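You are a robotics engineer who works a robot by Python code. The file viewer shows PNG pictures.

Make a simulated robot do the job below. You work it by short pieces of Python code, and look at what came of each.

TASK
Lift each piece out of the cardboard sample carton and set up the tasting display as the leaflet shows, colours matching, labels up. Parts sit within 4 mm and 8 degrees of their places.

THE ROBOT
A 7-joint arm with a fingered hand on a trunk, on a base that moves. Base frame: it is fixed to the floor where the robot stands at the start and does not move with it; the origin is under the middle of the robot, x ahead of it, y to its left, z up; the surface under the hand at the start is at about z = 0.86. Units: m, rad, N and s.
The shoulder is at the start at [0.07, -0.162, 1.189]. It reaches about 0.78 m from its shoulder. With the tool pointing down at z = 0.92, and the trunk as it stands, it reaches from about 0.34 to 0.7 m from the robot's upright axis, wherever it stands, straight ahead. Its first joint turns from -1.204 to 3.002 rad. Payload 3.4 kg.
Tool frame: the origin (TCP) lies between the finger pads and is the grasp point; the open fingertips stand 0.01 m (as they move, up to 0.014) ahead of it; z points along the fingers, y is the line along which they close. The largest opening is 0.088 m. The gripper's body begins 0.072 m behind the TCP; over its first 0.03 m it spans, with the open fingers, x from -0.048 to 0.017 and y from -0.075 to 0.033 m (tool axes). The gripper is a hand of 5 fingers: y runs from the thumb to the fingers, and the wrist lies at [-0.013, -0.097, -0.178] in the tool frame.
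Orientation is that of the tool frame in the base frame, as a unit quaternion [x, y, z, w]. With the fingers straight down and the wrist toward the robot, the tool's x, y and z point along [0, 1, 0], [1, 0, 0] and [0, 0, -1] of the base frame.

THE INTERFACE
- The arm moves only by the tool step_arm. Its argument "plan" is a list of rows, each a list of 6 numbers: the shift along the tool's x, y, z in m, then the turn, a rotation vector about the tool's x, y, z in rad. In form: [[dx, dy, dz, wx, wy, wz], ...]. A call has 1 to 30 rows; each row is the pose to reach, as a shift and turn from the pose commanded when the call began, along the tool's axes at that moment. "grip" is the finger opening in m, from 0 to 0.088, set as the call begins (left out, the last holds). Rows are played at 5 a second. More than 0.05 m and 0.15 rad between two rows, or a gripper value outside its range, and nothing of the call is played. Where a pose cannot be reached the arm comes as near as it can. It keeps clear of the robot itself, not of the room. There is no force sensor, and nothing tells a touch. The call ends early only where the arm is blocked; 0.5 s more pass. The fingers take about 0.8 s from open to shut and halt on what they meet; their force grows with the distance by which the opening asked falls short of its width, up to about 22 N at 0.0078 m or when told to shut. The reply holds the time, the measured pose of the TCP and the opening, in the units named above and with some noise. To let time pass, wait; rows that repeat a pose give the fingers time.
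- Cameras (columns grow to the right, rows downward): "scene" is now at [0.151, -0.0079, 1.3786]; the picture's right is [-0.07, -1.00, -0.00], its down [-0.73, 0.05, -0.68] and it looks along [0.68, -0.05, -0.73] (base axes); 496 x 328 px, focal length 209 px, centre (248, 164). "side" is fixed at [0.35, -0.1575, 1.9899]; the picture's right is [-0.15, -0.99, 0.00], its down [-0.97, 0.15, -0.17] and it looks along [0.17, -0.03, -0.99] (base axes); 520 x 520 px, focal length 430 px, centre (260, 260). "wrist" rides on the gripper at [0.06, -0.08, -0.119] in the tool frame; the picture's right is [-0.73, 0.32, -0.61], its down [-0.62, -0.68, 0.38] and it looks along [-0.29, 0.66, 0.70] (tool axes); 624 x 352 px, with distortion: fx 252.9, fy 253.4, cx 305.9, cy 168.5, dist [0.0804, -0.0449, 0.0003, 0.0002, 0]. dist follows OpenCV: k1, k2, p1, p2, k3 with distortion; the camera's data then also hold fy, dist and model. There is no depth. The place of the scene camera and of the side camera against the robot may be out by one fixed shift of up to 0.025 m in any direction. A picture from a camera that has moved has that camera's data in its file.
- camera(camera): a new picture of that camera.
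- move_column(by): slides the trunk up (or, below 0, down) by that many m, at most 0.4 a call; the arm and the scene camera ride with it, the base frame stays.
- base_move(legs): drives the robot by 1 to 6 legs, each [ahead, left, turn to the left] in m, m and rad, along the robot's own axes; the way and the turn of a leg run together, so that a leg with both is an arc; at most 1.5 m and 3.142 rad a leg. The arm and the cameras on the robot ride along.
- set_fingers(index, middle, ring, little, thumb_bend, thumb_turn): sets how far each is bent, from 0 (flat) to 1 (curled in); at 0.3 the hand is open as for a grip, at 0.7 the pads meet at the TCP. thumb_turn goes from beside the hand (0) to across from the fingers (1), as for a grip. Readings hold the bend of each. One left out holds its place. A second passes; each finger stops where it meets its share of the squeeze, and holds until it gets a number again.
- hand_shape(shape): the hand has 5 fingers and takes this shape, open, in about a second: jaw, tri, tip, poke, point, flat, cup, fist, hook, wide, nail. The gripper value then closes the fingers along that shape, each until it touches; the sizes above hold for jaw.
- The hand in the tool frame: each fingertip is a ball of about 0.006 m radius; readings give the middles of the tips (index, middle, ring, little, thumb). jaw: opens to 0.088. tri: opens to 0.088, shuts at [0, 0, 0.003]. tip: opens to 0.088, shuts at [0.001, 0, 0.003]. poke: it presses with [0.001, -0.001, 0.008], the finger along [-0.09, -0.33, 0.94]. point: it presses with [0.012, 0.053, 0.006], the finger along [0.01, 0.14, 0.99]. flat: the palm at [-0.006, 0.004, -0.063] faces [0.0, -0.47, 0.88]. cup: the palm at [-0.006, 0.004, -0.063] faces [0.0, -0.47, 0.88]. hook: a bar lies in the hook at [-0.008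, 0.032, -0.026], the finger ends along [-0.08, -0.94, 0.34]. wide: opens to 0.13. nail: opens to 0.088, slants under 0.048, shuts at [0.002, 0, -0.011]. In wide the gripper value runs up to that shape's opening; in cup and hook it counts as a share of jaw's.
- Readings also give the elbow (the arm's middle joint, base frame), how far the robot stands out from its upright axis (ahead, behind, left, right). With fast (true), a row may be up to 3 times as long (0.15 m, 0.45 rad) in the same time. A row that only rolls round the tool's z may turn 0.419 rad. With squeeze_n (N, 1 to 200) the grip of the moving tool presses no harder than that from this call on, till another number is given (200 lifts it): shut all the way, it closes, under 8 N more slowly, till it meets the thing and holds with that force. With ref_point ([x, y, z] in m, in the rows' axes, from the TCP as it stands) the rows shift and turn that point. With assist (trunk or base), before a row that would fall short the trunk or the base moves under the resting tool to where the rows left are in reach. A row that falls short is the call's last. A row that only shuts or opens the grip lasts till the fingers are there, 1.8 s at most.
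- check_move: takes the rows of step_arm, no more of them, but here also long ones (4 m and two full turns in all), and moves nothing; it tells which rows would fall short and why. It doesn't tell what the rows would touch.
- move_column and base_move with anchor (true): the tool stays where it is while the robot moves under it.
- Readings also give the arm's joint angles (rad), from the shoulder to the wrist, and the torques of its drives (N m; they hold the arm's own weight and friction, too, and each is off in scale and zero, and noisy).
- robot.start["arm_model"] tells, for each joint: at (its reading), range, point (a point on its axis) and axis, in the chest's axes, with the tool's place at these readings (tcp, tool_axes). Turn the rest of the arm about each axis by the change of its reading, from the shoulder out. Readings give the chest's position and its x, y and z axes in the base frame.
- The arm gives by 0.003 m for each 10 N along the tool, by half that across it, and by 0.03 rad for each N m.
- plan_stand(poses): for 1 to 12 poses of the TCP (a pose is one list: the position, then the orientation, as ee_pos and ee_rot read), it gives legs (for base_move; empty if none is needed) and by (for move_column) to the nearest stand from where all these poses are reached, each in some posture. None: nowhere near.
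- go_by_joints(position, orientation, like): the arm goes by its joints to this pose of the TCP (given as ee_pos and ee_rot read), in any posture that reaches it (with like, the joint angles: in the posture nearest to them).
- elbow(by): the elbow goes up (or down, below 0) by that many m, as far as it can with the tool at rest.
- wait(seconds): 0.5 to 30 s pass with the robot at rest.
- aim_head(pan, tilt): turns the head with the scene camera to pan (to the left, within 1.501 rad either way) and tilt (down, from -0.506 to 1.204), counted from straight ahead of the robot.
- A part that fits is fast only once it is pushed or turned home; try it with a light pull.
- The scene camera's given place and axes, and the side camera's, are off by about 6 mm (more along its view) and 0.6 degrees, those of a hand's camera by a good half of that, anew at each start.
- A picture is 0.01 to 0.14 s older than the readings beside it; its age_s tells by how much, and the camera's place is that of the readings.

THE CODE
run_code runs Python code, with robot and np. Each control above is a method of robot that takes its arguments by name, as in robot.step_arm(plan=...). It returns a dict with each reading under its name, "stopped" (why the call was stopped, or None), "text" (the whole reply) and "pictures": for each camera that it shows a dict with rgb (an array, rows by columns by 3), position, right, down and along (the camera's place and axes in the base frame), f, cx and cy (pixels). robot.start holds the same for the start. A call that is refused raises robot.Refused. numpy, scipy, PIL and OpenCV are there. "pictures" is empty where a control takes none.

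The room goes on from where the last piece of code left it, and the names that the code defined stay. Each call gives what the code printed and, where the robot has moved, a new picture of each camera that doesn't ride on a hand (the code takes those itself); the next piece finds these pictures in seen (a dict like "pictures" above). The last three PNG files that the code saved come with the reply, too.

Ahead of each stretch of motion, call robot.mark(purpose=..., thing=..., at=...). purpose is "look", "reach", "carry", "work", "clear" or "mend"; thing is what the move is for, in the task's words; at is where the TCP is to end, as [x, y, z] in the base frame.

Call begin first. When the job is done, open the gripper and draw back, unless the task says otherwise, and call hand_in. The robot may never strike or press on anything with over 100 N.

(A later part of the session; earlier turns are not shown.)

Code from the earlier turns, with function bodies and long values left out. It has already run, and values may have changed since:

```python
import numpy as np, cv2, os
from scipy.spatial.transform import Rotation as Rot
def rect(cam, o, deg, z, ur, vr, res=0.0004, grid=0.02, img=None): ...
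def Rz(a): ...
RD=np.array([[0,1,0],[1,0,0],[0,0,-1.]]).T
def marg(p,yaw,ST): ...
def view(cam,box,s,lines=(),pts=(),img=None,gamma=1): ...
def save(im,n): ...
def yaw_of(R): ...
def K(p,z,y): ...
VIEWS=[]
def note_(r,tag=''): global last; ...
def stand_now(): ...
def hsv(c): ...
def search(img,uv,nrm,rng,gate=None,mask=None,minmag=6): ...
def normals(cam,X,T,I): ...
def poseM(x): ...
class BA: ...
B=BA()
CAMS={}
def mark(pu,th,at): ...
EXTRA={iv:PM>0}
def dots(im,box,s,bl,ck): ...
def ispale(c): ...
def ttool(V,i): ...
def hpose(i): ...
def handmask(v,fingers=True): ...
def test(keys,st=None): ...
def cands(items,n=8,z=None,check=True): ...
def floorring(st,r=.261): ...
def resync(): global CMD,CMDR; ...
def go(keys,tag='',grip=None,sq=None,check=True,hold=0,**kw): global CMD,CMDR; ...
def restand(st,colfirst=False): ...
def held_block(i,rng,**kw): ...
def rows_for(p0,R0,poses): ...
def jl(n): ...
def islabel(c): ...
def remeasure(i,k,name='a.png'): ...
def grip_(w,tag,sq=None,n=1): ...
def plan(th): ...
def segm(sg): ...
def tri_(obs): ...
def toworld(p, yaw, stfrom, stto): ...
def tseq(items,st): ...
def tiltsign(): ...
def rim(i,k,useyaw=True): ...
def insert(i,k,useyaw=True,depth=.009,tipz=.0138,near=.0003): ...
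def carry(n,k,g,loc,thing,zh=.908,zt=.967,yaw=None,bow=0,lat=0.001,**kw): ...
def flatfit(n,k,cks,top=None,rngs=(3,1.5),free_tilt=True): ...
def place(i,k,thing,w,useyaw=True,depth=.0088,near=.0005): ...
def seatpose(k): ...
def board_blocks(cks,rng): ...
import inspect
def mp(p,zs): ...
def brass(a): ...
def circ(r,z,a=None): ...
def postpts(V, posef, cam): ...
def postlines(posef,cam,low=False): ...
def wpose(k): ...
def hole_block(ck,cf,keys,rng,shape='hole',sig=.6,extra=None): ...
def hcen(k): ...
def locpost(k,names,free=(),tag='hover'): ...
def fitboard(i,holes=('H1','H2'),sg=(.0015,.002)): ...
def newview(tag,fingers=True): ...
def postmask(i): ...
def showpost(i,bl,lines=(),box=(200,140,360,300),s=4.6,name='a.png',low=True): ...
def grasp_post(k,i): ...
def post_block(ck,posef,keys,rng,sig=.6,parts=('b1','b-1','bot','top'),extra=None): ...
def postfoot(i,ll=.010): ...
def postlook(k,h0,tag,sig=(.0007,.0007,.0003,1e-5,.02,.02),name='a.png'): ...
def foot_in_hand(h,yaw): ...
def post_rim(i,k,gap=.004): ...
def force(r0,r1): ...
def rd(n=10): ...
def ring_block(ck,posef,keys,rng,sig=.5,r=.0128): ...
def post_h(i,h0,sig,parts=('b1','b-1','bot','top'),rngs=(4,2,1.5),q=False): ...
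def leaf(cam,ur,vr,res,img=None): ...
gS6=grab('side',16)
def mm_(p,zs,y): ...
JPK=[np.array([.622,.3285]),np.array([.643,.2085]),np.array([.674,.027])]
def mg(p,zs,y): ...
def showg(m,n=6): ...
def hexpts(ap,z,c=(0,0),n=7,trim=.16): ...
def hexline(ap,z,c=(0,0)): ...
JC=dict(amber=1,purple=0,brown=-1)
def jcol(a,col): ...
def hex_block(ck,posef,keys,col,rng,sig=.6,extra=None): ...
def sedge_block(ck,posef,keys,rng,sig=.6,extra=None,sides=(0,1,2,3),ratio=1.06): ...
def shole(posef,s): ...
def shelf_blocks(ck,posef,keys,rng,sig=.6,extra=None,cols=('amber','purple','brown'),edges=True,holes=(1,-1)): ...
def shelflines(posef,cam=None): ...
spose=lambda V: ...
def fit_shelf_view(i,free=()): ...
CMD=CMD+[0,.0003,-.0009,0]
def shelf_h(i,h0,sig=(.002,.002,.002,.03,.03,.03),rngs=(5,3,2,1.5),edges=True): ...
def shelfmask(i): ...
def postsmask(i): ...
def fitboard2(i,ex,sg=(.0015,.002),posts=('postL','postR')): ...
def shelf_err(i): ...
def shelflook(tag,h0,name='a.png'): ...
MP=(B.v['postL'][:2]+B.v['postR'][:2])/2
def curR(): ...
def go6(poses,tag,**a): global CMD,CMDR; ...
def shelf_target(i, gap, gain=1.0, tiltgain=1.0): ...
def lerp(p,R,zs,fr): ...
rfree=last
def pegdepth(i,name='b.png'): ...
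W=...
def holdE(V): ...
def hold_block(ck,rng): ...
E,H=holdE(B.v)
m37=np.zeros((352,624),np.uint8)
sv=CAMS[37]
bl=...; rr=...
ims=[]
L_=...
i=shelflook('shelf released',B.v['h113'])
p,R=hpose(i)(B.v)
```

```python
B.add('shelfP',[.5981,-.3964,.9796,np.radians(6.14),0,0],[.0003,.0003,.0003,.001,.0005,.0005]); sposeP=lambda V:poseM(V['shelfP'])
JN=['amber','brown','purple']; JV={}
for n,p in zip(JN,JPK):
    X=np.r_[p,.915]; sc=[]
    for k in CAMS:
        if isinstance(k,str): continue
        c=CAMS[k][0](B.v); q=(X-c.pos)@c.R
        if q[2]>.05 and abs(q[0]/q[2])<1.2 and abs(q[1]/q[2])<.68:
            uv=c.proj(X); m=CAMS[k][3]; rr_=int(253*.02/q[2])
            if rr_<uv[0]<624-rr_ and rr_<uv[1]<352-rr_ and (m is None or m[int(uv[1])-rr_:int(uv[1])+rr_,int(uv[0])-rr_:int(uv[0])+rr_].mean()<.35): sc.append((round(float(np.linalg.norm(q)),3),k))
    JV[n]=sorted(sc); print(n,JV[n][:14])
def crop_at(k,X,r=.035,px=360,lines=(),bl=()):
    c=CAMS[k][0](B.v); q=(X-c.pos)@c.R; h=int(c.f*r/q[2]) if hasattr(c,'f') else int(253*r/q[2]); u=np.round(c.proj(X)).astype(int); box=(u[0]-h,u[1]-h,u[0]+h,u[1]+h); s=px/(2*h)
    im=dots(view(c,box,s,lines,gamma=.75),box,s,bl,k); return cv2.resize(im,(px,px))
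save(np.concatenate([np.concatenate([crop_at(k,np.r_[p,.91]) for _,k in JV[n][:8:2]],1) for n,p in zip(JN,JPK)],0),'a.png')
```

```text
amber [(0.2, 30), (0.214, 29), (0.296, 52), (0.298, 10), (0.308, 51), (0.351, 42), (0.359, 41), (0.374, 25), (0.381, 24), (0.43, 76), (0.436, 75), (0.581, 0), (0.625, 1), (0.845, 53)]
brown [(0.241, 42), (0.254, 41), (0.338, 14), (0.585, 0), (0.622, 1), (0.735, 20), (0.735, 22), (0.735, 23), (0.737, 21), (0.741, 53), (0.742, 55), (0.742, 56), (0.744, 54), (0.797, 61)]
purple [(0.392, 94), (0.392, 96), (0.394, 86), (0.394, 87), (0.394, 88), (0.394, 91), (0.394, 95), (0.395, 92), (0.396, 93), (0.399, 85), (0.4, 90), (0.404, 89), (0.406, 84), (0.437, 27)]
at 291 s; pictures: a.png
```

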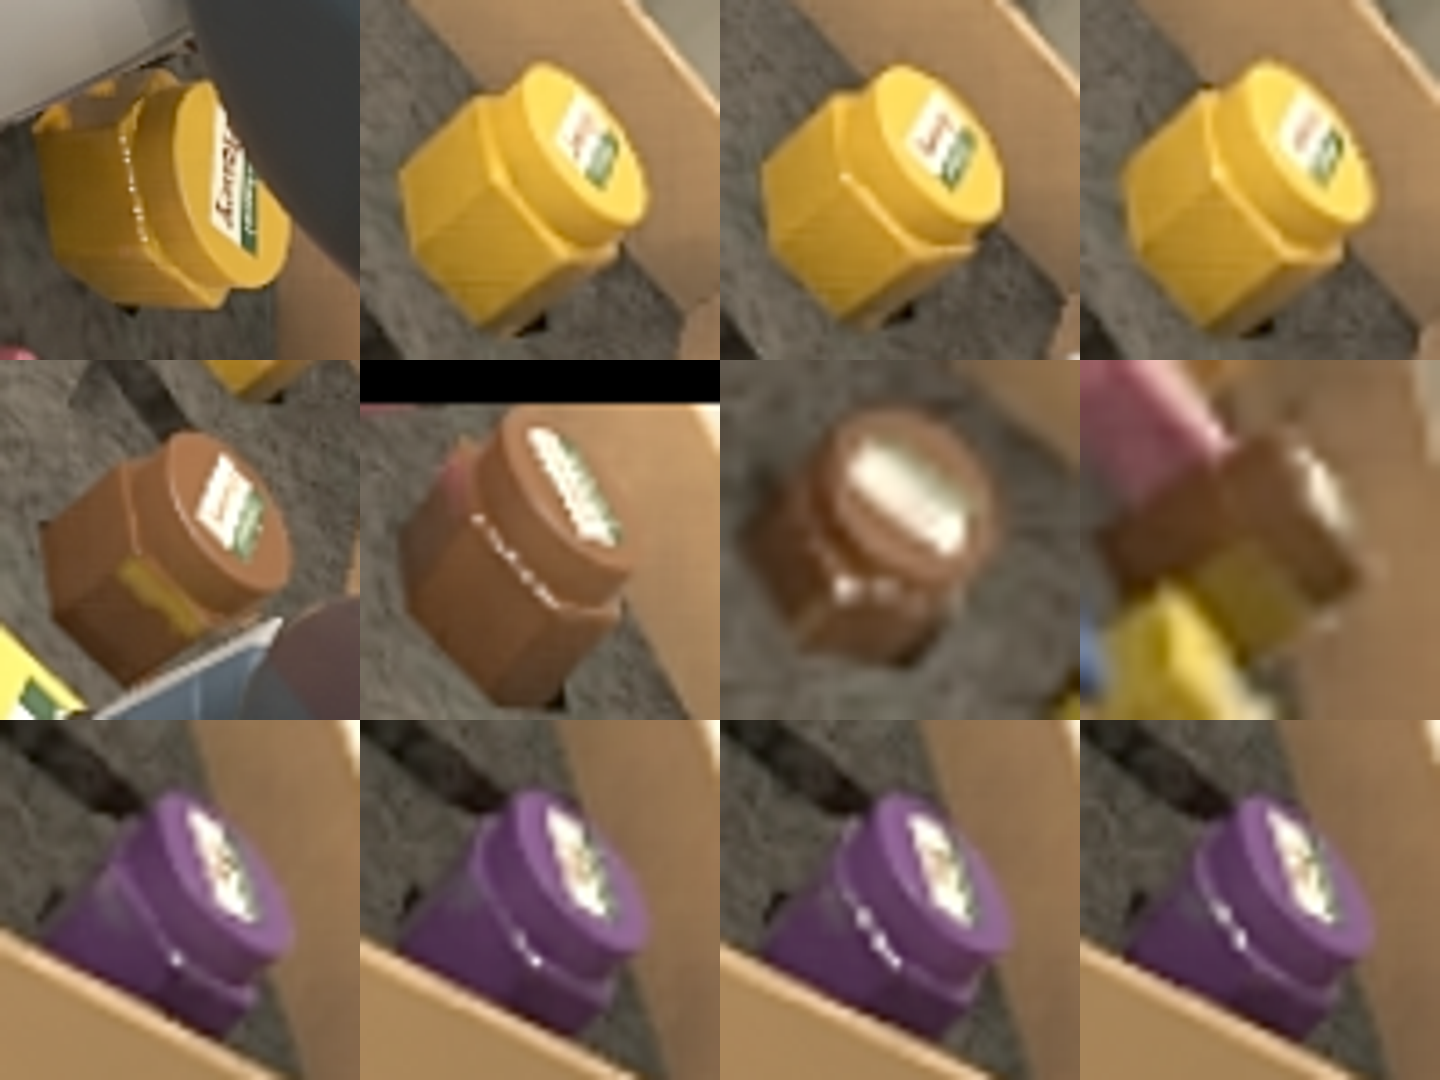

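```python
B.add('jshape',[.0165,.008,.0179,.042,.0125,.0065],[.001,.002,.0003,.002,.002,.002])
for n,p in zip(JN,JPK): B.add('j'+n,[p[0],p[1],.923,np.radians(9.6),0,0],[.003,.003,.002,.02,.003,.003])
def jarE(V,posef,cam,vis,parts):
    p,R=posef(V); Rl,hl,ap,H,lv,lu=V['jshape']; c=(cam.pos-p)@R; a0=np.arctan2(c[1],c[0]); out=[]; rv=ap/np.cos(np.pi/6)-.0002
    if 'lid' in parts:
        X=circ(Rl-.0003,0,a0+np.pi+np.linspace(-1.45,1.45,26)); out.append((X,np.cross([0,0,1.],X/Rl),X*.6,0))
    if 'label' in parts:
        for s in (1,-1):
            t=np.linspace(-.85,.85,12); X=np.stack([0*t+s*lu,t*lv,0*t],1); out.append((X,np.tile([0,1.,0],(12,1)),X*[.3,1,1],1))
            t=np.linspace(-.75,.75,7); X=np.stack([t*lu,0*t+s*lv,0*t],1); out.append((X,np.tile([1.,0,0],(7,1)),X*[1,.6,1],1))
    P=circ(rv,0,np.radians(60.*np.arange(6))); nn=circ(1,0,np.radians(30+60.*np.arange(6))); front=np.array(vis[1])
    if 'vert' in parts:
        for k in range(6):
            if front[k]!=front[k-1]:
                zs=np.linspace(-hl-.002,-(vis[0] or H)+.002,12); X=P[k]+zs[:,None]*[0,0,1.]; out.append((X,np.tile([0,0,1.],(12,1)),X*[.3,.3,1],0))
    if 'bot' in parts:
        for k in range(6):
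            if front[k]:
                t=np.cross([0,0,1.],nn[k]); X=nn[k]*(ap-.0002)+np.linspace(-.008,.008,9)[:,None]*t-[0,0,H]; out.append((X,np.tile(t,(9,1)),X+[0,0,.004],0))
    X,T,I=[np.concatenate([o[j] for o in out]) for j in range(3)]; return X@R.T+p,T@R.T,I@R.T+p,np.concatenate([np.full(len(o[0]),o[3]) for o in out])
def jar_block(ck,posef,keys,col,rng,hvis=.034,parts=('lid','label','vert'),sig=.6,extra=None):
    camf,cks,img,mask=CAMS[ck]
    if extra is not None: mask=extra if mask is None else mask|extra
    cam=camf(B.v); p,R=posef(B.v); q=(p-cam.pos)@cam.R
    if q[2]<.04 or abs(q[0]/q[2])>1.3 or abs(q[1]/q[2])>.8: return None
    c=(cam.pos-p)@R; nn=circ(1,0,np.radians(30+60.*np.arange(6))); vis=(hvis,nn@c>.0179)
    X,T,I,ty=jarE(B.v,posef,cam,vis,parts); uv,nr=normals(cam,X,T,I)
    ob0,ok0=search(img,uv,nr,rng,lambda a,b:jcol(a,col)&~jcol(b,col),mask)
    ob1,ok1=search(img,uv,nr,rng,lambda a,b:~jcol(a,col)&jcol(b,col),mask)
    ob=np.where((ty==1)[:,None],ob1,ob0); ok=np.where(ty==1,ok1,ok0)
    if ok.sum()<6: return None
    ob,nr=ob[ok],nr[ok]
    def f(V):
        cam=camf(V); return ((cam.proj(jarE(V,posef,cam,vis,parts)[0][ok])-ob)*nr).sum(1)
    f.ob=ob; f.ck=ck; f.n=col; return (f,cks+keys+['jshape'],sig)
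def jarlines(posef):
    p,R=posef(B.v); Rl,hl,ap,H,lv,lu=B.v['jshape']
    return [l@R.T+p for l in (circ(Rl,0),hexline(ap,-hl),hexline(ap,-H),np.array([[lu,lv,0],[lu,-lv,0],[-lu,-lv,0],[-lu,lv,0],[lu,lv,0]]))]
jp=lambda n:(lambda V:poseM(V['j'+n]))
JU=dict(amber=[30,29,52,10,51,42,41],brown=[42,41,14,104],purple=[75,76,94,84,104])
for rng in (4,3,2,1.5):
    bl=[jar_block(k,jp(n),['j'+n],n,rng) for n in JN for k in JU[n]]; bl=[b for b in bl if b]
    for it in range(2): rr=B.step(bl,['j'+n for n in JN]+(['jshape'] if rng<4 else []),c=max(1,rng/2))
print([(b[0].n,b[0].ck,len(b[0].ob),round(float(np.median(np.abs(r))),2)) for b,r in zip(bl,rr)])
for k in ['jshape']+['j'+n for n in JN]: print(k,np.round(B.v[k]*1e3,1),np.round(B.sd[k]*1e3,2))
save(np.concatenate([np.concatenate([crop_at(k,B.v['j'+n][:3]-[0,0,.013],lines=jarlines(jp(n)),bl=bl) for k in (JU[n][:3]+JU[n][-1:])],1) for n in JN],0),'a.png')
```

```text
[('amber', 30, 36, 0.26), ('amber', 29, 58, 0.32), ('amber', 52, 56, 0.12), ('amber', 10, 56, 0.29), ('amber', 51, 54, 0.12), ('amber', 42, 51, 0.09), ('amber', 41, 56, 0.2), ('brown', 42, 76, 0.3), ('brown', 41, 60, 0.33), ('brown', 14, 56, 0.29), ('brown', 104, 6, 1.13), ('purple', 75, 56, 0.32), ('purple', 76, 45, 0.37), ('purple', 94, 48, 0.17), ('purple', 84, 66, 0.37), ('purple', 104, 14, 0.47)]
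jshape [16.9  8.  17.7 42.  11.2  6.6] [0.1  2.   0.05 2.   0.08 0.05]
jamber [622.7 328.3 921.6 161.9  -0.2  -0.7] [0.07 0.12 0.09 8.19 2.67 2.53]
jbrown [644.4 210.5 920.6 147.7   0.2   0.1] [ 0.1   0.23  0.14 11.76  2.77  2.74]
jpurple [677.5  25.4 919.7 172.6  -0.2   0.6] [ 0.12  0.12  0.11 10.87  2.77  2.73]
at 291 s; pictures: a.png
```

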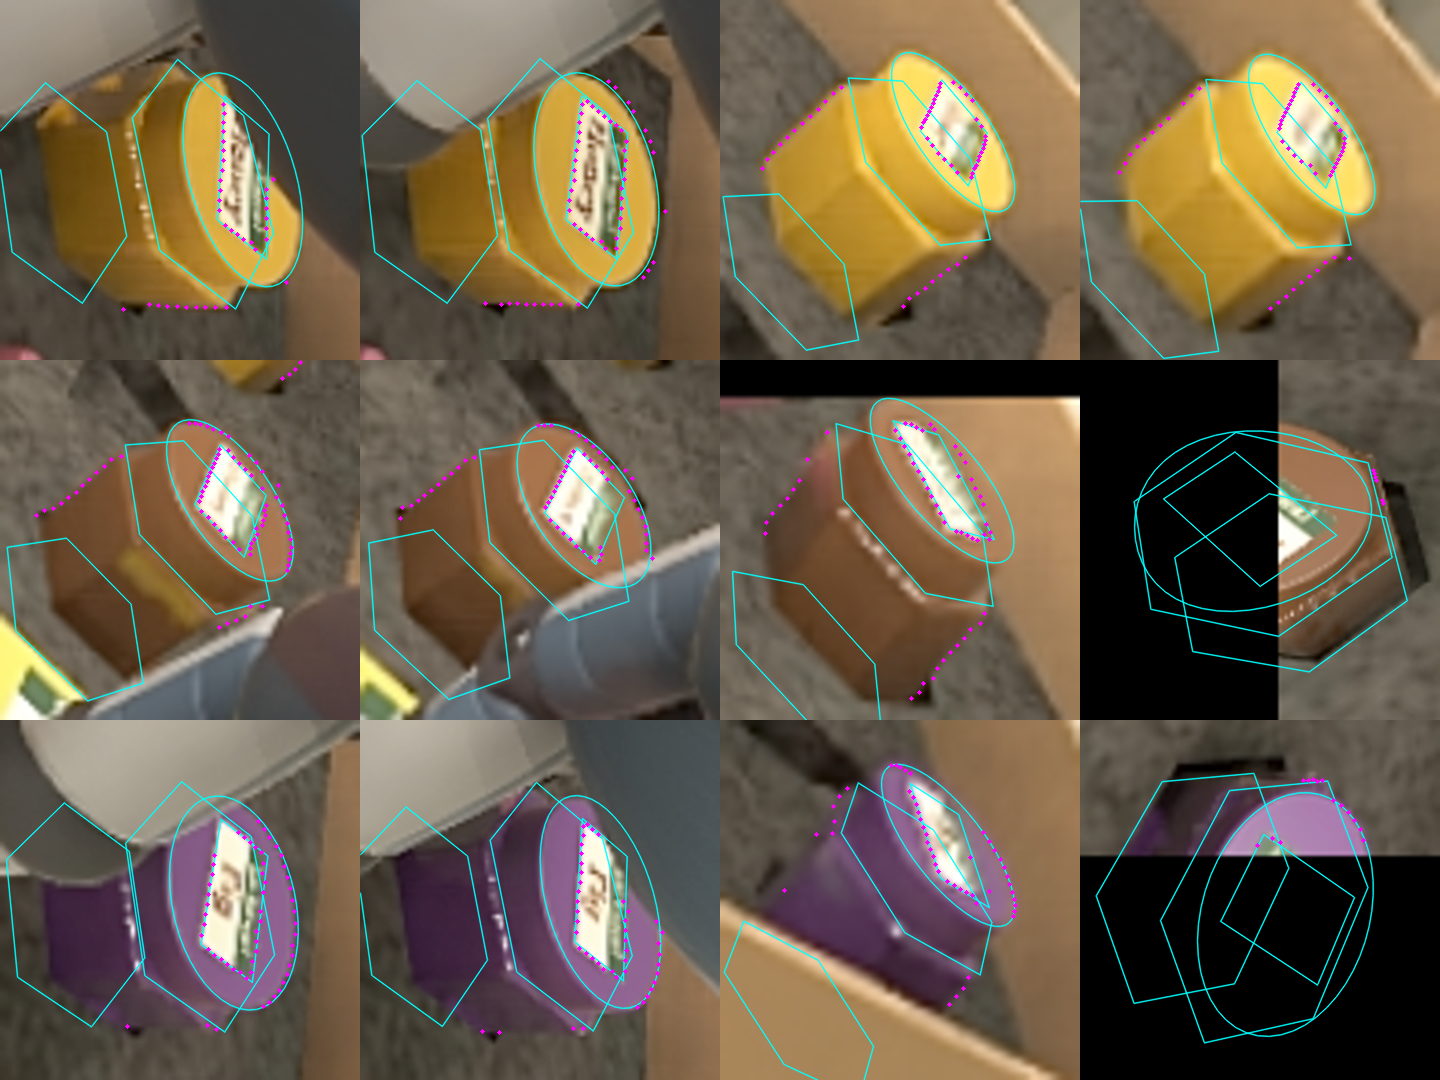

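```python
B.v['jshape'][[1,3]]=[.009,.040]; B.prior['jshape']=(B.v['jshape'].copy(),np.array([.0003,.001,.0002,.001,.0003,.0003]))
for n in JN: B.v['j'+n][2]=.921; B.prior['j'+n]=(B.v['j'+n].copy(),np.array([.002,.002,.0004,.02,.003,.003]))
Pp=B.v['jpurple'][:2]; Pa=B.v['jamber'][:2]; d=Pa-Pp; print(np.degrees(np.arctan2(-d[0],d[1])))
c=CAMS[104][0](B.v); a=rect(c,Pp,9.8,.925,(-.02,.09),(-.09,.2),res=.0002,grid=.01)
b=rect(CAMS['s6'][0](B.v),Pp,9.8,.925,(-.03,.09),(-.09,.39),res=.00033,grid=.01,img=gS6['rgb'])
save(np.concatenate([a[:,:1450],b[:,:1450]],0),'a.png')
```

```text
10.253643795767397
at 291 s; pictures: a.png
```

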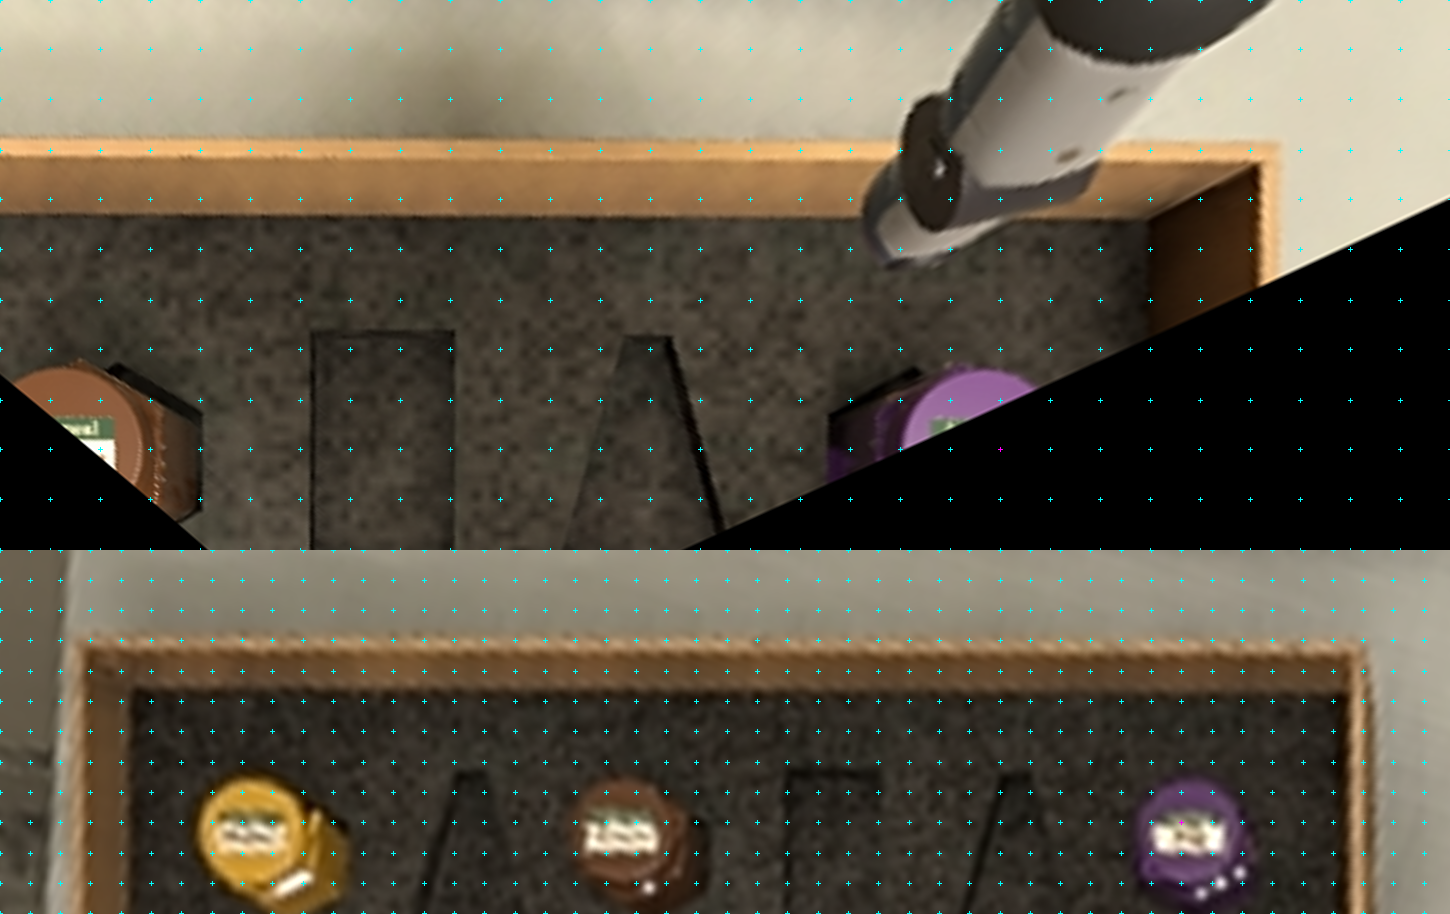

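```python
JG=dict(brown=-30,purple=30,amber=30); JLEFT=['amber','brown','purple']; JDONE=[]
def jpk(n):
    p,R=sposeP(B.v); return p+R@[0,JC[n]*B.v['sshape'][4],0]
for n in JN:
    a=B.v['j'+n][:2]; b=jpk(n); g=JG[n]; st=np.array([stand_now()])
    print(n,[round(float(marg([p[0],p[1],z],y,st)[0]),2) for p,z,y in ((a,.908,9.6+g),(a,.98,9.6+g),(b,.997,6+g),(b,1.04,6+g))],test([K(a,.975,9.6+g),K(a,.908,9.6+g),K(a,.975,9.6+g),K((a+b[:2])/2,1.035,8+g),K(b,1.035,6+g),K(b,.995,6+g),K(b,1.04,6+g)]))
def locjar(n,tag,name='b.png'):
    i=newview(tag); B.prior['d%d'%i]=(np.array([0,.0005,0,0,0,0.]),np.array([.0012,.0012,.0008]+[.0015]*3))
    for rng in (5,3,2,1.5):
        bl=[jar_block(i,jp(m),['j'+m],m,rng) for m in JLEFT]; bl=[b for b in bl if b]
        for it in range(2): rr=B.step(bl,['d%d'%i]+(['j'+m for m in JLEFT] if rng<4 else []),c=max(1,rng/2))
    x=B.v['j'+n]; print(i,n,np.round(x[:3]*1e3,1),np.round(np.degrees(x[3:]),2),'sd yaw',round(np.degrees(B.sd['j'+n][3]),2),'true-cmd',np.round((ttool(B.v,i)[0]-CMD[:3])*1e3,1),[(b[0].n,len(b[0].ob),round(float(np.median(np.abs(r))),2)) for b,r in zip(bl,rr)])
    c=CAMS[i][0](B.v); box=(190,110,390,320); save(dots(view(c,box,4.5,jarlines(jp(n)),gamma=.75),box,4.5,bl,i),name); return i
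def reachjar(n,zup):
    x=B.v['j'+n]; y=np.degrees(x[3])+JG[n]; mark('reach',n+' jar',[x[0],x[1],.909])
    d=x[:2]-CMD[:2]; k=(-.19-CMD[1])/d[1]
    go([[CMD[0],CMD[1],zup,CMD[3]],[CMD[0]+k*d[0],CMD[1]+k*d[1],zup,CMD[3]+k*(y-CMD[3])],[x[0],x[1]-.001,.975,y],[x[0],x[1]-.001,.943,y]],'hover',rad=[.014,.05,.015])
    return locjar(n,'hover '+n)
i=reachjar('brown',1.018)
```

```text
amber [0.29, 0.34, 0.28, 0.22] every row is in reach
brown [0.26, 0.26, 0.34, 0.28] every row is in reach
purple [0.7, 0.69, 0.19, 0.2] every row is in reach
hover: t=295.5 p=[0.6474 0.2107 0.9434] yaw=-21.60 tilt=[-0.06  0.09] w=0.0693 q=[ 1.51 -0.03 -1.96  1.22  1.   -1.35  1.92] stop=None
   rows 18 ee-cmd [3.  1.2 0.4] fk-cmd [0.1 1.7 0.6] dyaw -0.1 chest z 1.2478
116 brown [645.3 211.8 921. ] [8.84 0.04 0.04] sd yaw 0.61 true-cmd [0.5 1.1 1.2] [('amber', 24, 0.34), ('brown', 78, 0.26)]
at 296 s; pictures: scene, side, b.png
```

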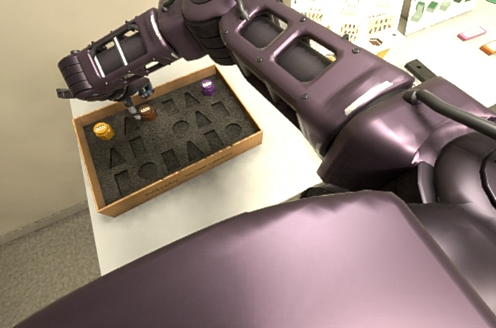

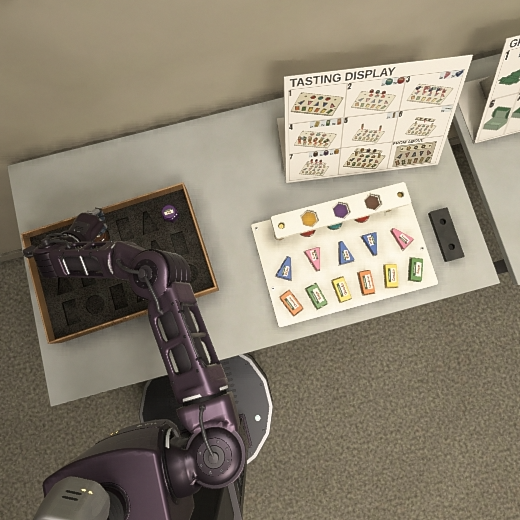

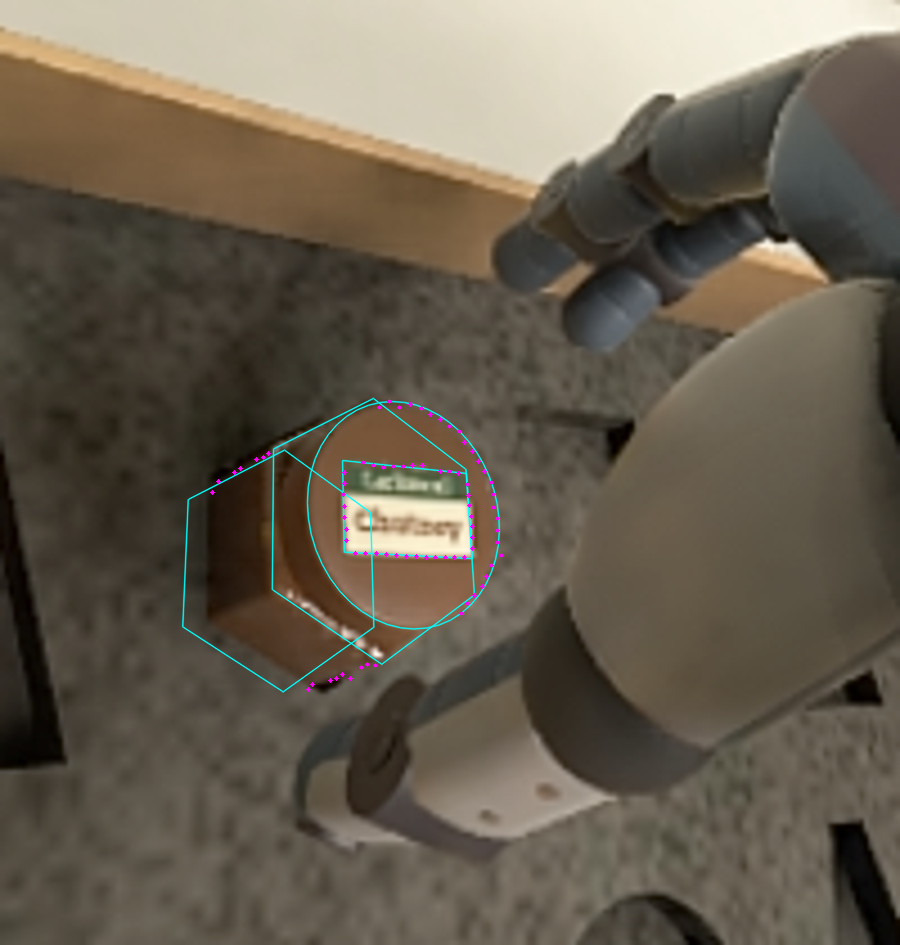

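```python
JH={}
def jar_h(i,n,h0,sig,parts=('lid','label','vert','bot'),hvis=0,rngs=(4,2,1.5)):
    B.add('h%d'%i,h0,sig); JH[i]=n
    for rng in rngs:
        bl=[jar_block(i,hpose(i),['h%d'%i],n,rng,hvis=hvis,parts=parts)]
        for it in range(2): rr=B.step(bl,['h%d'%i],c=max(1,rng/2))
    print('  ',i,n,'h',np.round(B.v['h%d'%i][:3]*1e3,2),'yaw,tilt',np.round(np.degrees(B.v['h%d'%i][3:]),2),'sd',np.round(B.sd['h%d'%i][:3]*1e3,2),np.round(np.degrees(B.sd['h%d'%i][3:]),2),'n',len(rr[0]),'res',np.round(np.median(np.abs(rr[0])),2)); return bl
def graspjar(n,i,w=.047):
    x=B.v['j'+n].copy(); tp,tR=ttool(B.v,i); off=tp-CMD[:3]; yo=(yaw_of(tR)-CMD[3]+180)%360-180; off[2]=.5*off[2]+.0002
    yaw=(np.degrees(x[3])+9.8)/2+JG[n]-yo; t=x[:3]+[.0006*np.cos(np.radians(yaw)),.0006*np.sin(np.radians(yaw)),-.0125]-off; r0=last
    go([np.r_[t+[0,0,.024],yaw],np.r_[t,yaw]],'down',vmax=.009,rad=.005,v0=.003,grip=w); force(r0,last)
    grip_(0,'shut',12); j=newview(n+' gripped',fingers=True); JLEFT.remove(n); tp,tR=ttool(B.v,j)
    bl=jar_h(j,n,np.r_[(tR@RD.T).T@(x[:3]-tp),np.radians(-JG[n]),0,0],[.002,.002,.0007,.03,.01,.01],parts=('lid','label','vert'),hvis=.032)
    c=CAMS[j][0](B.v); box=(220,130,380,300); save(np.concatenate([view(c,box,4.5,gamma=.75),dots(view(c,box,4.5,jarlines(hpose(j)),gamma=.75),box,4.5,bl,j)],1),'a.png'); return j
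j=graspjar('brown',i)
```

```text
down: t=297.0 p=[0.6445 0.2109 0.907 ] yaw=-20.94 tilt=[-0.16  0.03] w=0.0459 q=[ 1.37 -0.03 -1.89  1.14  0.86 -1.34  1.88] stop=None
   rows 5 ee-cmd [-0.8  0.4 -0.7] fk-cmd [-0.8  0.8 -1.2] dyaw -0.21 chest z 1.25
   force on the world N [-1.1  0.5 -0.9] moment [-0.06 -0.34  0.04] dtorque [-0.29 -0.61 -0.61  0.45 -0.06  0.07  0.  ]
shut: t=298.5 p=[0.645  0.2108 0.9065] yaw=-20.94 tilt=[-0.06  0.09] w=0.03 q=[ 1.37 -0.03 -1.9   1.14  0.85 -1.34  1.88] stop=None
   tips [[8.0, 21.9, 2.4], [-7.1, 21.6, 2.9], [-0.2, -21.9, 3.0]] [0.56, 0.56, 0.98, 1.0, 0.56, 1.0]
   117 brown h [-1.34  1.74 14.06] yaw,tilt [29.78  0.28 -0.15] sd [0.45 0.36 0.65] [1.2  0.47 0.55] n 17 res 0.14
at 298 s; pictures: scene, side, a.png
```

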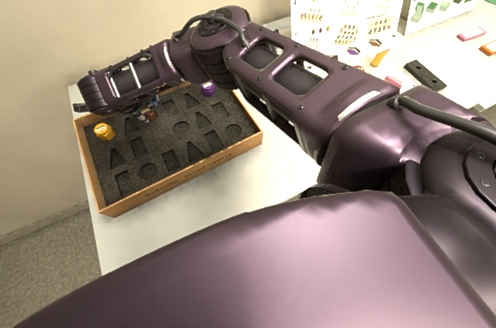

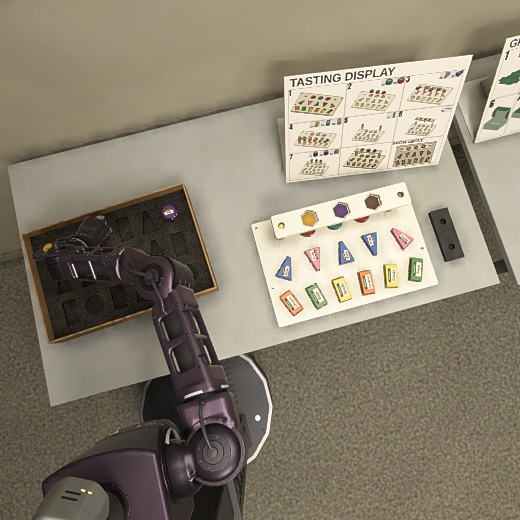

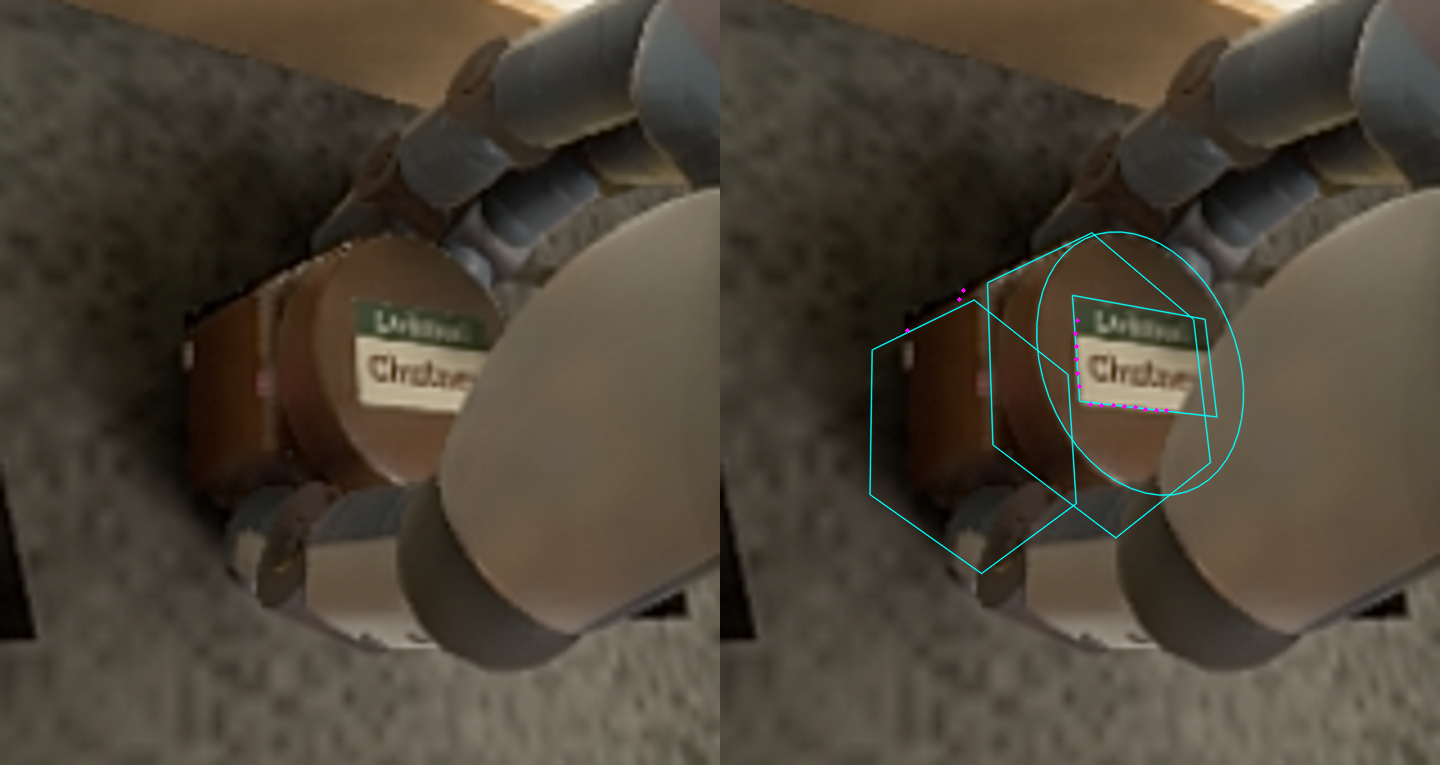

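```python
def jarmask(i,pf=None):
    c=CAMS[i][0](B.v); p,R=(pf or hpose(i))(B.v); M=np.zeros((352,624),np.uint8); X=np.r_[circ(.0185,.001),hexline(.0193,-.008),hexline(.0193,-.0405)]@R.T+p; q=(X-c.pos)@c.R
    X=X[(np.abs(q[:,0]/q[:,2])<1.55)&(np.abs(q[:,1]/q[:,2])<1.1)&(q[:,2]>.02)]
    if len(X)>2: cv2.fillConvexPoly(M,cv2.convexHull(np.round(c.proj(X)).astype(np.int32)),1)
    return M>0
def shelfPmask(i):
    c=CAMS[i][0](B.v); p,R=sposeP(B.v); L,W,Tk=B.v['sshape'][:3]; M=np.zeros((352,624),np.uint8); vs=np.linspace(-L-.003,L+.003,18)
    for a,b in zip(vs[:-1],vs[1:]):
        X=np.array([[u,v,z] for u in(-W-.003,W+.003) for v in(a,b) for z in(0,-Tk)])@R.T+p; q=(X-c.pos)@c.R; X=X[(np.abs(q[:,0]/q[:,2])<1.55)&(np.abs(q[:,1]/q[:,2])<1.2)&(q[:,2]>.02)]
        if len(X)>2: cv2.fillConvexPoly(M,cv2.convexHull(np.round(c.proj(X)).astype(np.int32)),1)
    return M>0
def fitshelf(i,ex,skip=()):
    B.prior['d%d'%i]=(np.zeros(6),np.array([.0015]*3+[.002]*3))
    for m in JDONE: ex=ex|jarmask(i,jp(m))
    for rng in (4,2,1.5):
        bl=shelf_blocks(i,sposeP,[],rng,extra=ex,cols=[m for m in JC if m not in JDONE and m not in skip],holes=())
        bl+=[b for b in [jar_block(i,jp(m),[],m,rng,hvis=.028,sig=1.2,extra=handmask(VIEWS[i])|(jarmask(i) if 'h%d'%i in B.v else False)) for m in JDONE] if b]
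        EXTRA[i]=ex|shelfPmask(i)|postsmask(i); bb=[(f,k,s*2) for f,k,s in board_blocks([i],rng)]
        for it in range(2): rr=B.step(bl+bb,['d%d'%i],c=max(1,rng/2))
    print(f'   fit {i}: d',np.round(B.v['d%d'%i]*1e3,1),'sd',np.round(B.sd['d%d'%i][:3]*1e3,2),[(b[0].n,len(b[0].ob),round(float(np.median(np.abs(r))),2)) for b,r in zip(bl,rr)],'board n',sum(len(b[0].ob) for b in bb),'true-cmd',np.round((ttool(B.v,i)[0]-VIEWS[i]['cmd'][:3])*1e3,1)); return bl+bb
def jar_err(i,q=False):
    n=JH[i]; p,R=hpose(i)(B.v); b=p+R@[0,0,-B.v['jshape'][3]]; e=jpk(n)-b; dy=np.degrees(B.v['shelfP'][3]-np.arctan2(R[1,0],R[0,0]))
    if not q: print('   pocket-jar bottom mm',np.round(e*1e3,2),'dyaw',round(dy,2),'tilt',np.round(np.degrees(R[:2,2]),2))
    return e,dy
def jarlook(n,h0,tag,sig=(.001,.001,.0006,.03,.03,.03),parts=('lid','label','vert','bot'),name='a.png'):
    i=newview(tag,fingers=False); bl=jar_h(i,n,h0,sig,parts=parts,hvis=0 if 'bot' in parts else .028); bb=fitshelf(i,jarmask(i)|handmask(VIEWS[i])); jar_err(i)
    c=CAMS[i][0](B.v); box=(215,130,385,310); s=4.4; Rs=sposeP(B.v)[1]
    save(np.concatenate([view(c,box,s,gamma=.8),dots(view(c,box,s,jarlines(hpose(i))+[(hexline(.0209,0)@Rs.T+jpk(n),(0,255,0))],gamma=.8),box,s,bl+bb,i)],1),name); return i
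def carryjar(n,j,zt=1.035):
    h=B.v['h%d'%j]; y1=np.degrees(B.v['shelfP'][3]-h[3]); p,R=poseM(h); t=jpk(n)-Rz(np.radians(y1))@(p+R@[0,0,-.04])-[0,.0005,.0005]; mark('carry',n+' jar',t-[0,0,.01])
    d=t[:2]-CMD[:2]; k=(-.12-CMD[1])/d[1]
    go([[CMD[0],CMD[1],.985,CMD[3]],[CMD[0]+k*d[0],CMD[1]+k*d[1],zt,CMD[3]+k*(y1-CMD[3])],[t[0],t[1],zt,y1],[t[0],t[1],t[2]+.0115,y1]],'carry',rad=[.025,.04,.013],v0=.004,acc=.013)
    return jarlook(n,h,n+' over pocket')
i=carryjar('brown',j)
```

```text
carry: t=303.9 p=[ 0.6047 -0.479   1.0147] yaw=-23.83 tilt=[-0.03  0.25] w=0.0289 q=[ 1.76  1.4  -2.06  1.06  1.61 -0.7   0.22] stop=None
   rows 21 ee-cmd [-2.3 -0.7 -1.8] fk-cmd [-1.9  1.5 -1.5] dyaw -0.17 chest z 1.2494
   118 brown h [-1.62  1.46 14.08] yaw,tilt [31.05 -0.05  2.18] sd [0.32 0.25 0.41] [0.99 0.94 0.47] n 32 res 0.17
   fit 118: d [-0.8  0.3 -0.4 -0.4 -0.2  0.8] sd [0.13 0.08 0.23] [('purple', 104, 0.12), ('brown', 13, 0.08), ('edge', 36, 0.52)] board n 101 true-cmd [-2.9  0.6 -2.1]
   pocket-jar bottom mm [ 4.88 -0.45 -8.98] dyaw -1.18 tilt [ 2.02 -1.01]
at 304 s; pictures: scene, side, a.png
```

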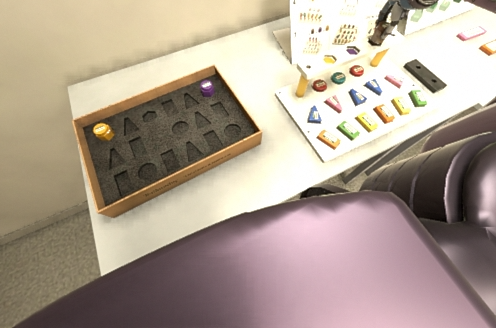

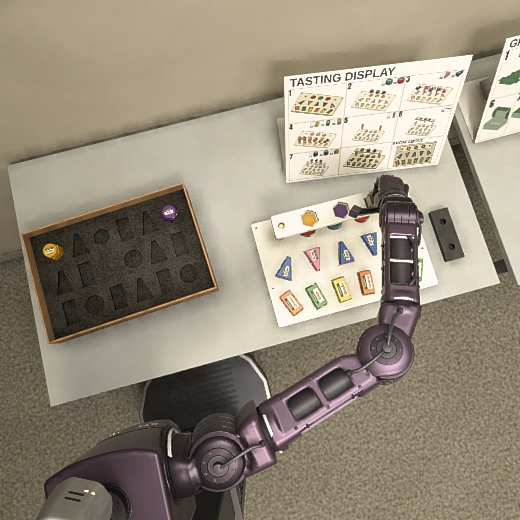

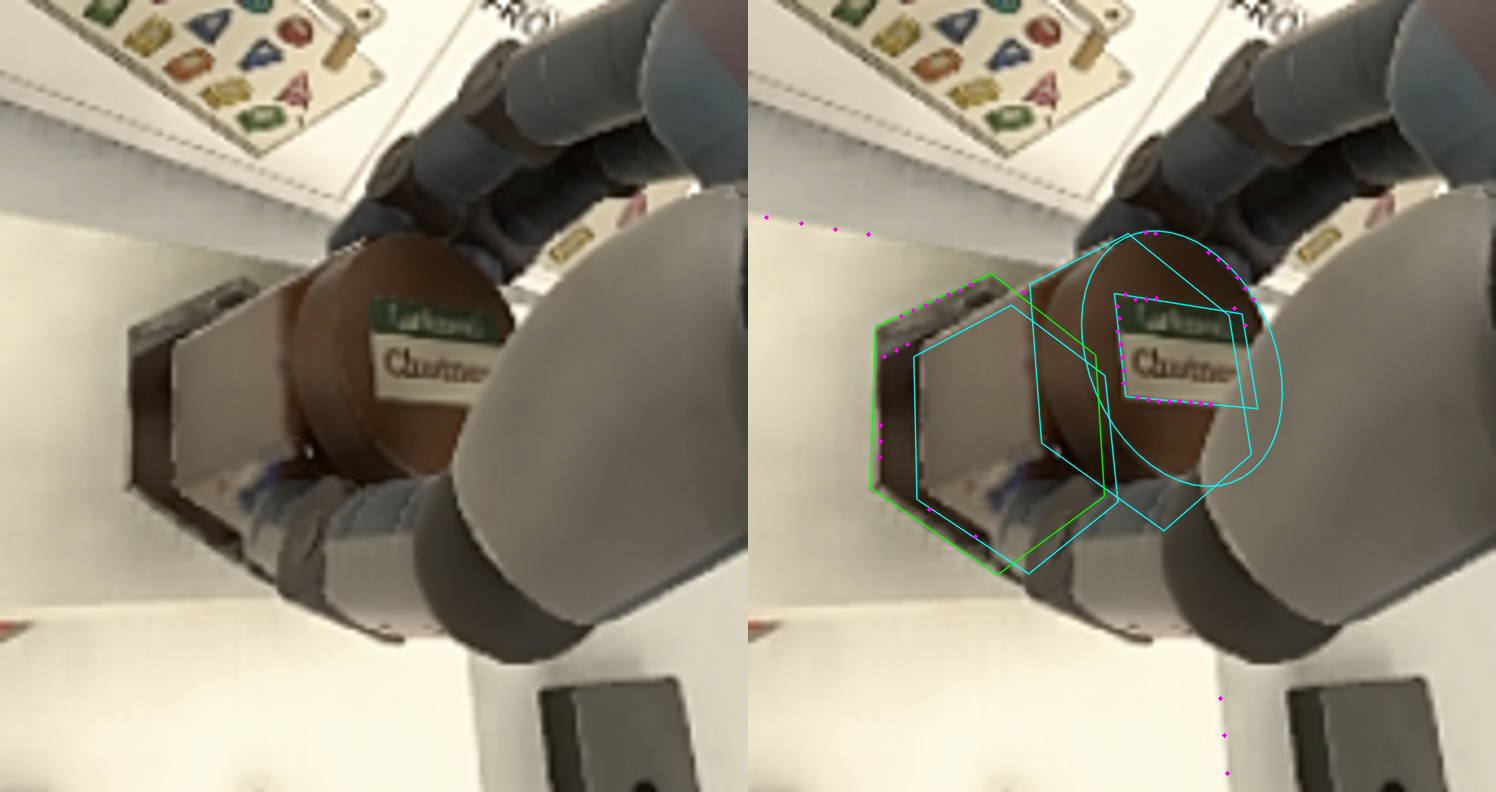

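```python
src=inspect.getsource(jarE).replace("X=nn[k]*(ap-.0002)+","X=nn[k]*(ap-.0005)+").replace("X+[0,0,.004],0))","X+[0,0,.004],2))").replace("X*[.3,.3,1],0))","X*[.3,.3,1],3))"); exec(src)
def jar_block(ck,posef,keys,col,rng,hvis=.032,parts=('lid','label','vert'),sig=.6,extra=None):
    camf,cks,img,mask=CAMS[ck]
    if extra is not None: mask=extra if mask is None else mask|extra
    cam=camf(B.v); p,R=posef(B.v); q=(p-cam.pos)@cam.R
    if q[2]<.04 or abs(q[0]/q[2])>1.3 or abs(q[1]/q[2])>.8: return None
    c=(cam.pos-p)@R; nn=circ(1,0,np.radians(30+60.*np.arange(6))); vis=(hvis,nn@c>.0179)
    X,T,I,ty=jarE(B.v,posef,cam,vis,parts); uv,nr=normals(cam,X,T,I)
    S_=[search(img,uv,nr,rng,lambda a,b:jcol(a,col)&~jcol(b,col),mask),search(img,uv,nr,rng,lambda a,b:~jcol(a,col)&jcol(b,col),mask),search(img,uv,nr,min(rng,2.5),None,mask,minmag=14)]
    S_.append(S_[0] if hvis else S_[2]); k=np.arange(len(ty)); ob=np.array([s[0] for s in S_])[ty,k]; ok=np.array([s[1] for s in S_])[ty,k]
    if ok.sum()<6: return None
    ob,nr=ob[ok],nr[ok]
    def f(V):
        cam=camf(V); return ((cam.proj(jarE(V,posef,cam,vis,parts)[0][ok])-ob)*nr).sum(1)
    f.ob=ob; f.ck=ck; f.n=col; return (f,cks+keys+['jshape'],sig)
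bl=jar_h(i,'brown',np.r_[B.v['h%d'%j][:3],np.radians(30),0,0],(.001,.001,.0006,.03,.02,.02)); bb=fitshelf(i,jarmask(i)|handmask(VIEWS[i])); jar_err(i)
c=CAMS[i][0](B.v); box=(230,160,350,285); s=8; Rs=sposeP(B.v)[1]
save(dots(view(c,box,s,jarlines(hpose(i))+[(hexline(.0209,0)@Rs.T+jpk('brown'),(0,255,0))],gamma=.7),box,s,bl+bb,i),'a.png')
save(dots(view(c,(0,0,624,352),2.3,shelflines(sposeP,c)),(0,0,624,352),2.3,bb,i),'b.png')
```

```text
118 brown h [-1.39  1.33 13.72] yaw,tilt [30.42  0.95  0.29] sd [0.29 0.21 0.39] [0.76 0.32 0.3 ] n 57 res 0.2
   fit 118: d [-0.8  0.3 -0.5 -0.4 -0.3  0.7] sd [0.13 0.08 0.23] [('purple', 104, 0.12), ('brown', 15, 0.07), ('edge', 36, 0.53)] board n 101 true-cmd [-2.9  0.6 -2.1]
   pocket-jar bottom mm [ 3.24 -0.34 -8.59] dyaw -0.53 tilt [-0.12 -1.16]
at 304 s; pictures: a.png, b.png
```

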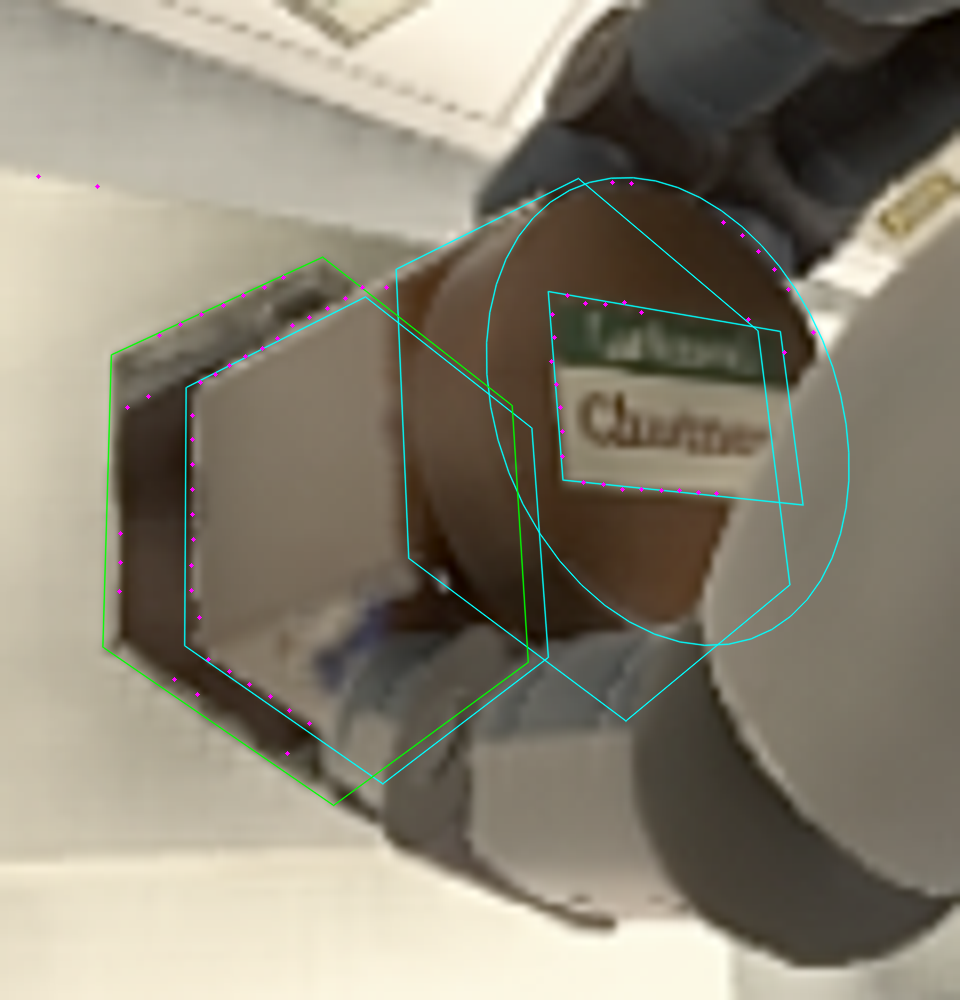

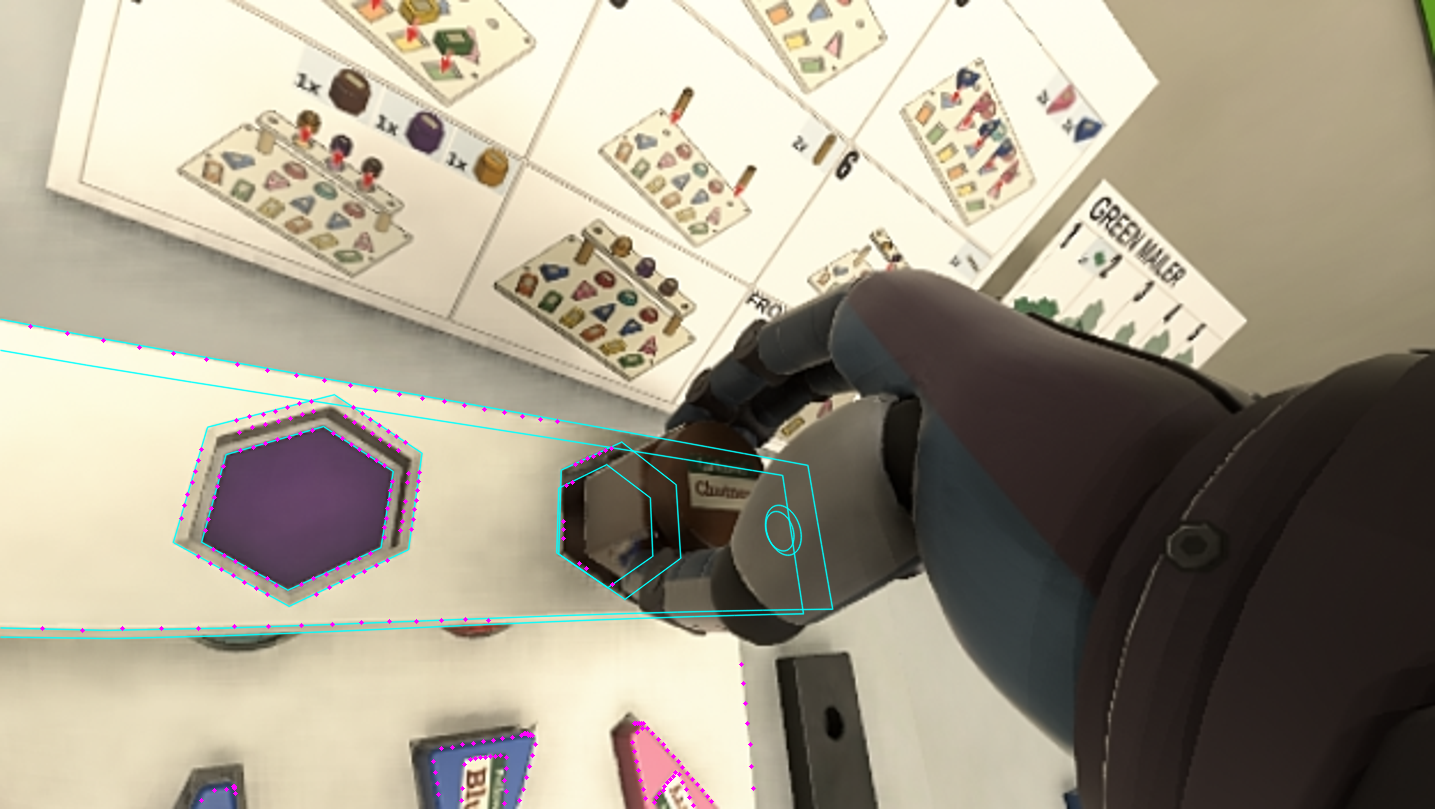

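```python
def jar_rim(i,gap=.003):
    e,dy=jar_err(i,True); a=CMD+np.r_[e,.7*dy]; dz=-e[2]
    go([a+[0,0,gap+(dz-gap)*.5,0],a+[0,0,gap,0]],'rim',vmax=.0035,rad=.002,v0=.003,v1=.003)
    return jarlook(JH[i],B.v['h%d'%i],JH[i]+' at rim',sig=(.0007,.0007,.0003,.015,.015,.015))
i=jar_rim(i)
```

```text
rim: t=304.6 p=[ 0.6092 -0.479   1.0108] yaw=-23.83 tilt=[-0.03  0.25] w=0.0291 q=[ 1.74  1.38 -2.05  1.02  1.65 -0.68  0.19] stop=None
   rows 2 ee-cmd [-1.  -0.3 -0.1] fk-cmd [-0.   1.3 -0.1] dyaw 0.2 chest z 1.2494
   119 brown h [-1.18  1.76 13.61] yaw,tilt [30.12  1.46  0.67] sd [0.2  0.16 0.25] [0.64 0.3  0.29] n 58 res 0.15
   fit 119: d [-0.7 -0.7 -0.3 -0.4 -0.1  0.8] sd [0.14 0.07 0.21] [('purple', 104, 0.1), ('brown', 9, 0.12), ('edge', 35, 0.6)] board n 77 true-cmd [-1.4 -0.2 -0.3]
   pocket-jar bottom mm [-1.81  0.06 -4.69] dyaw -0.24 tilt [-0.02 -1.79]
at 305 s; pictures: scene, side, a.png
```

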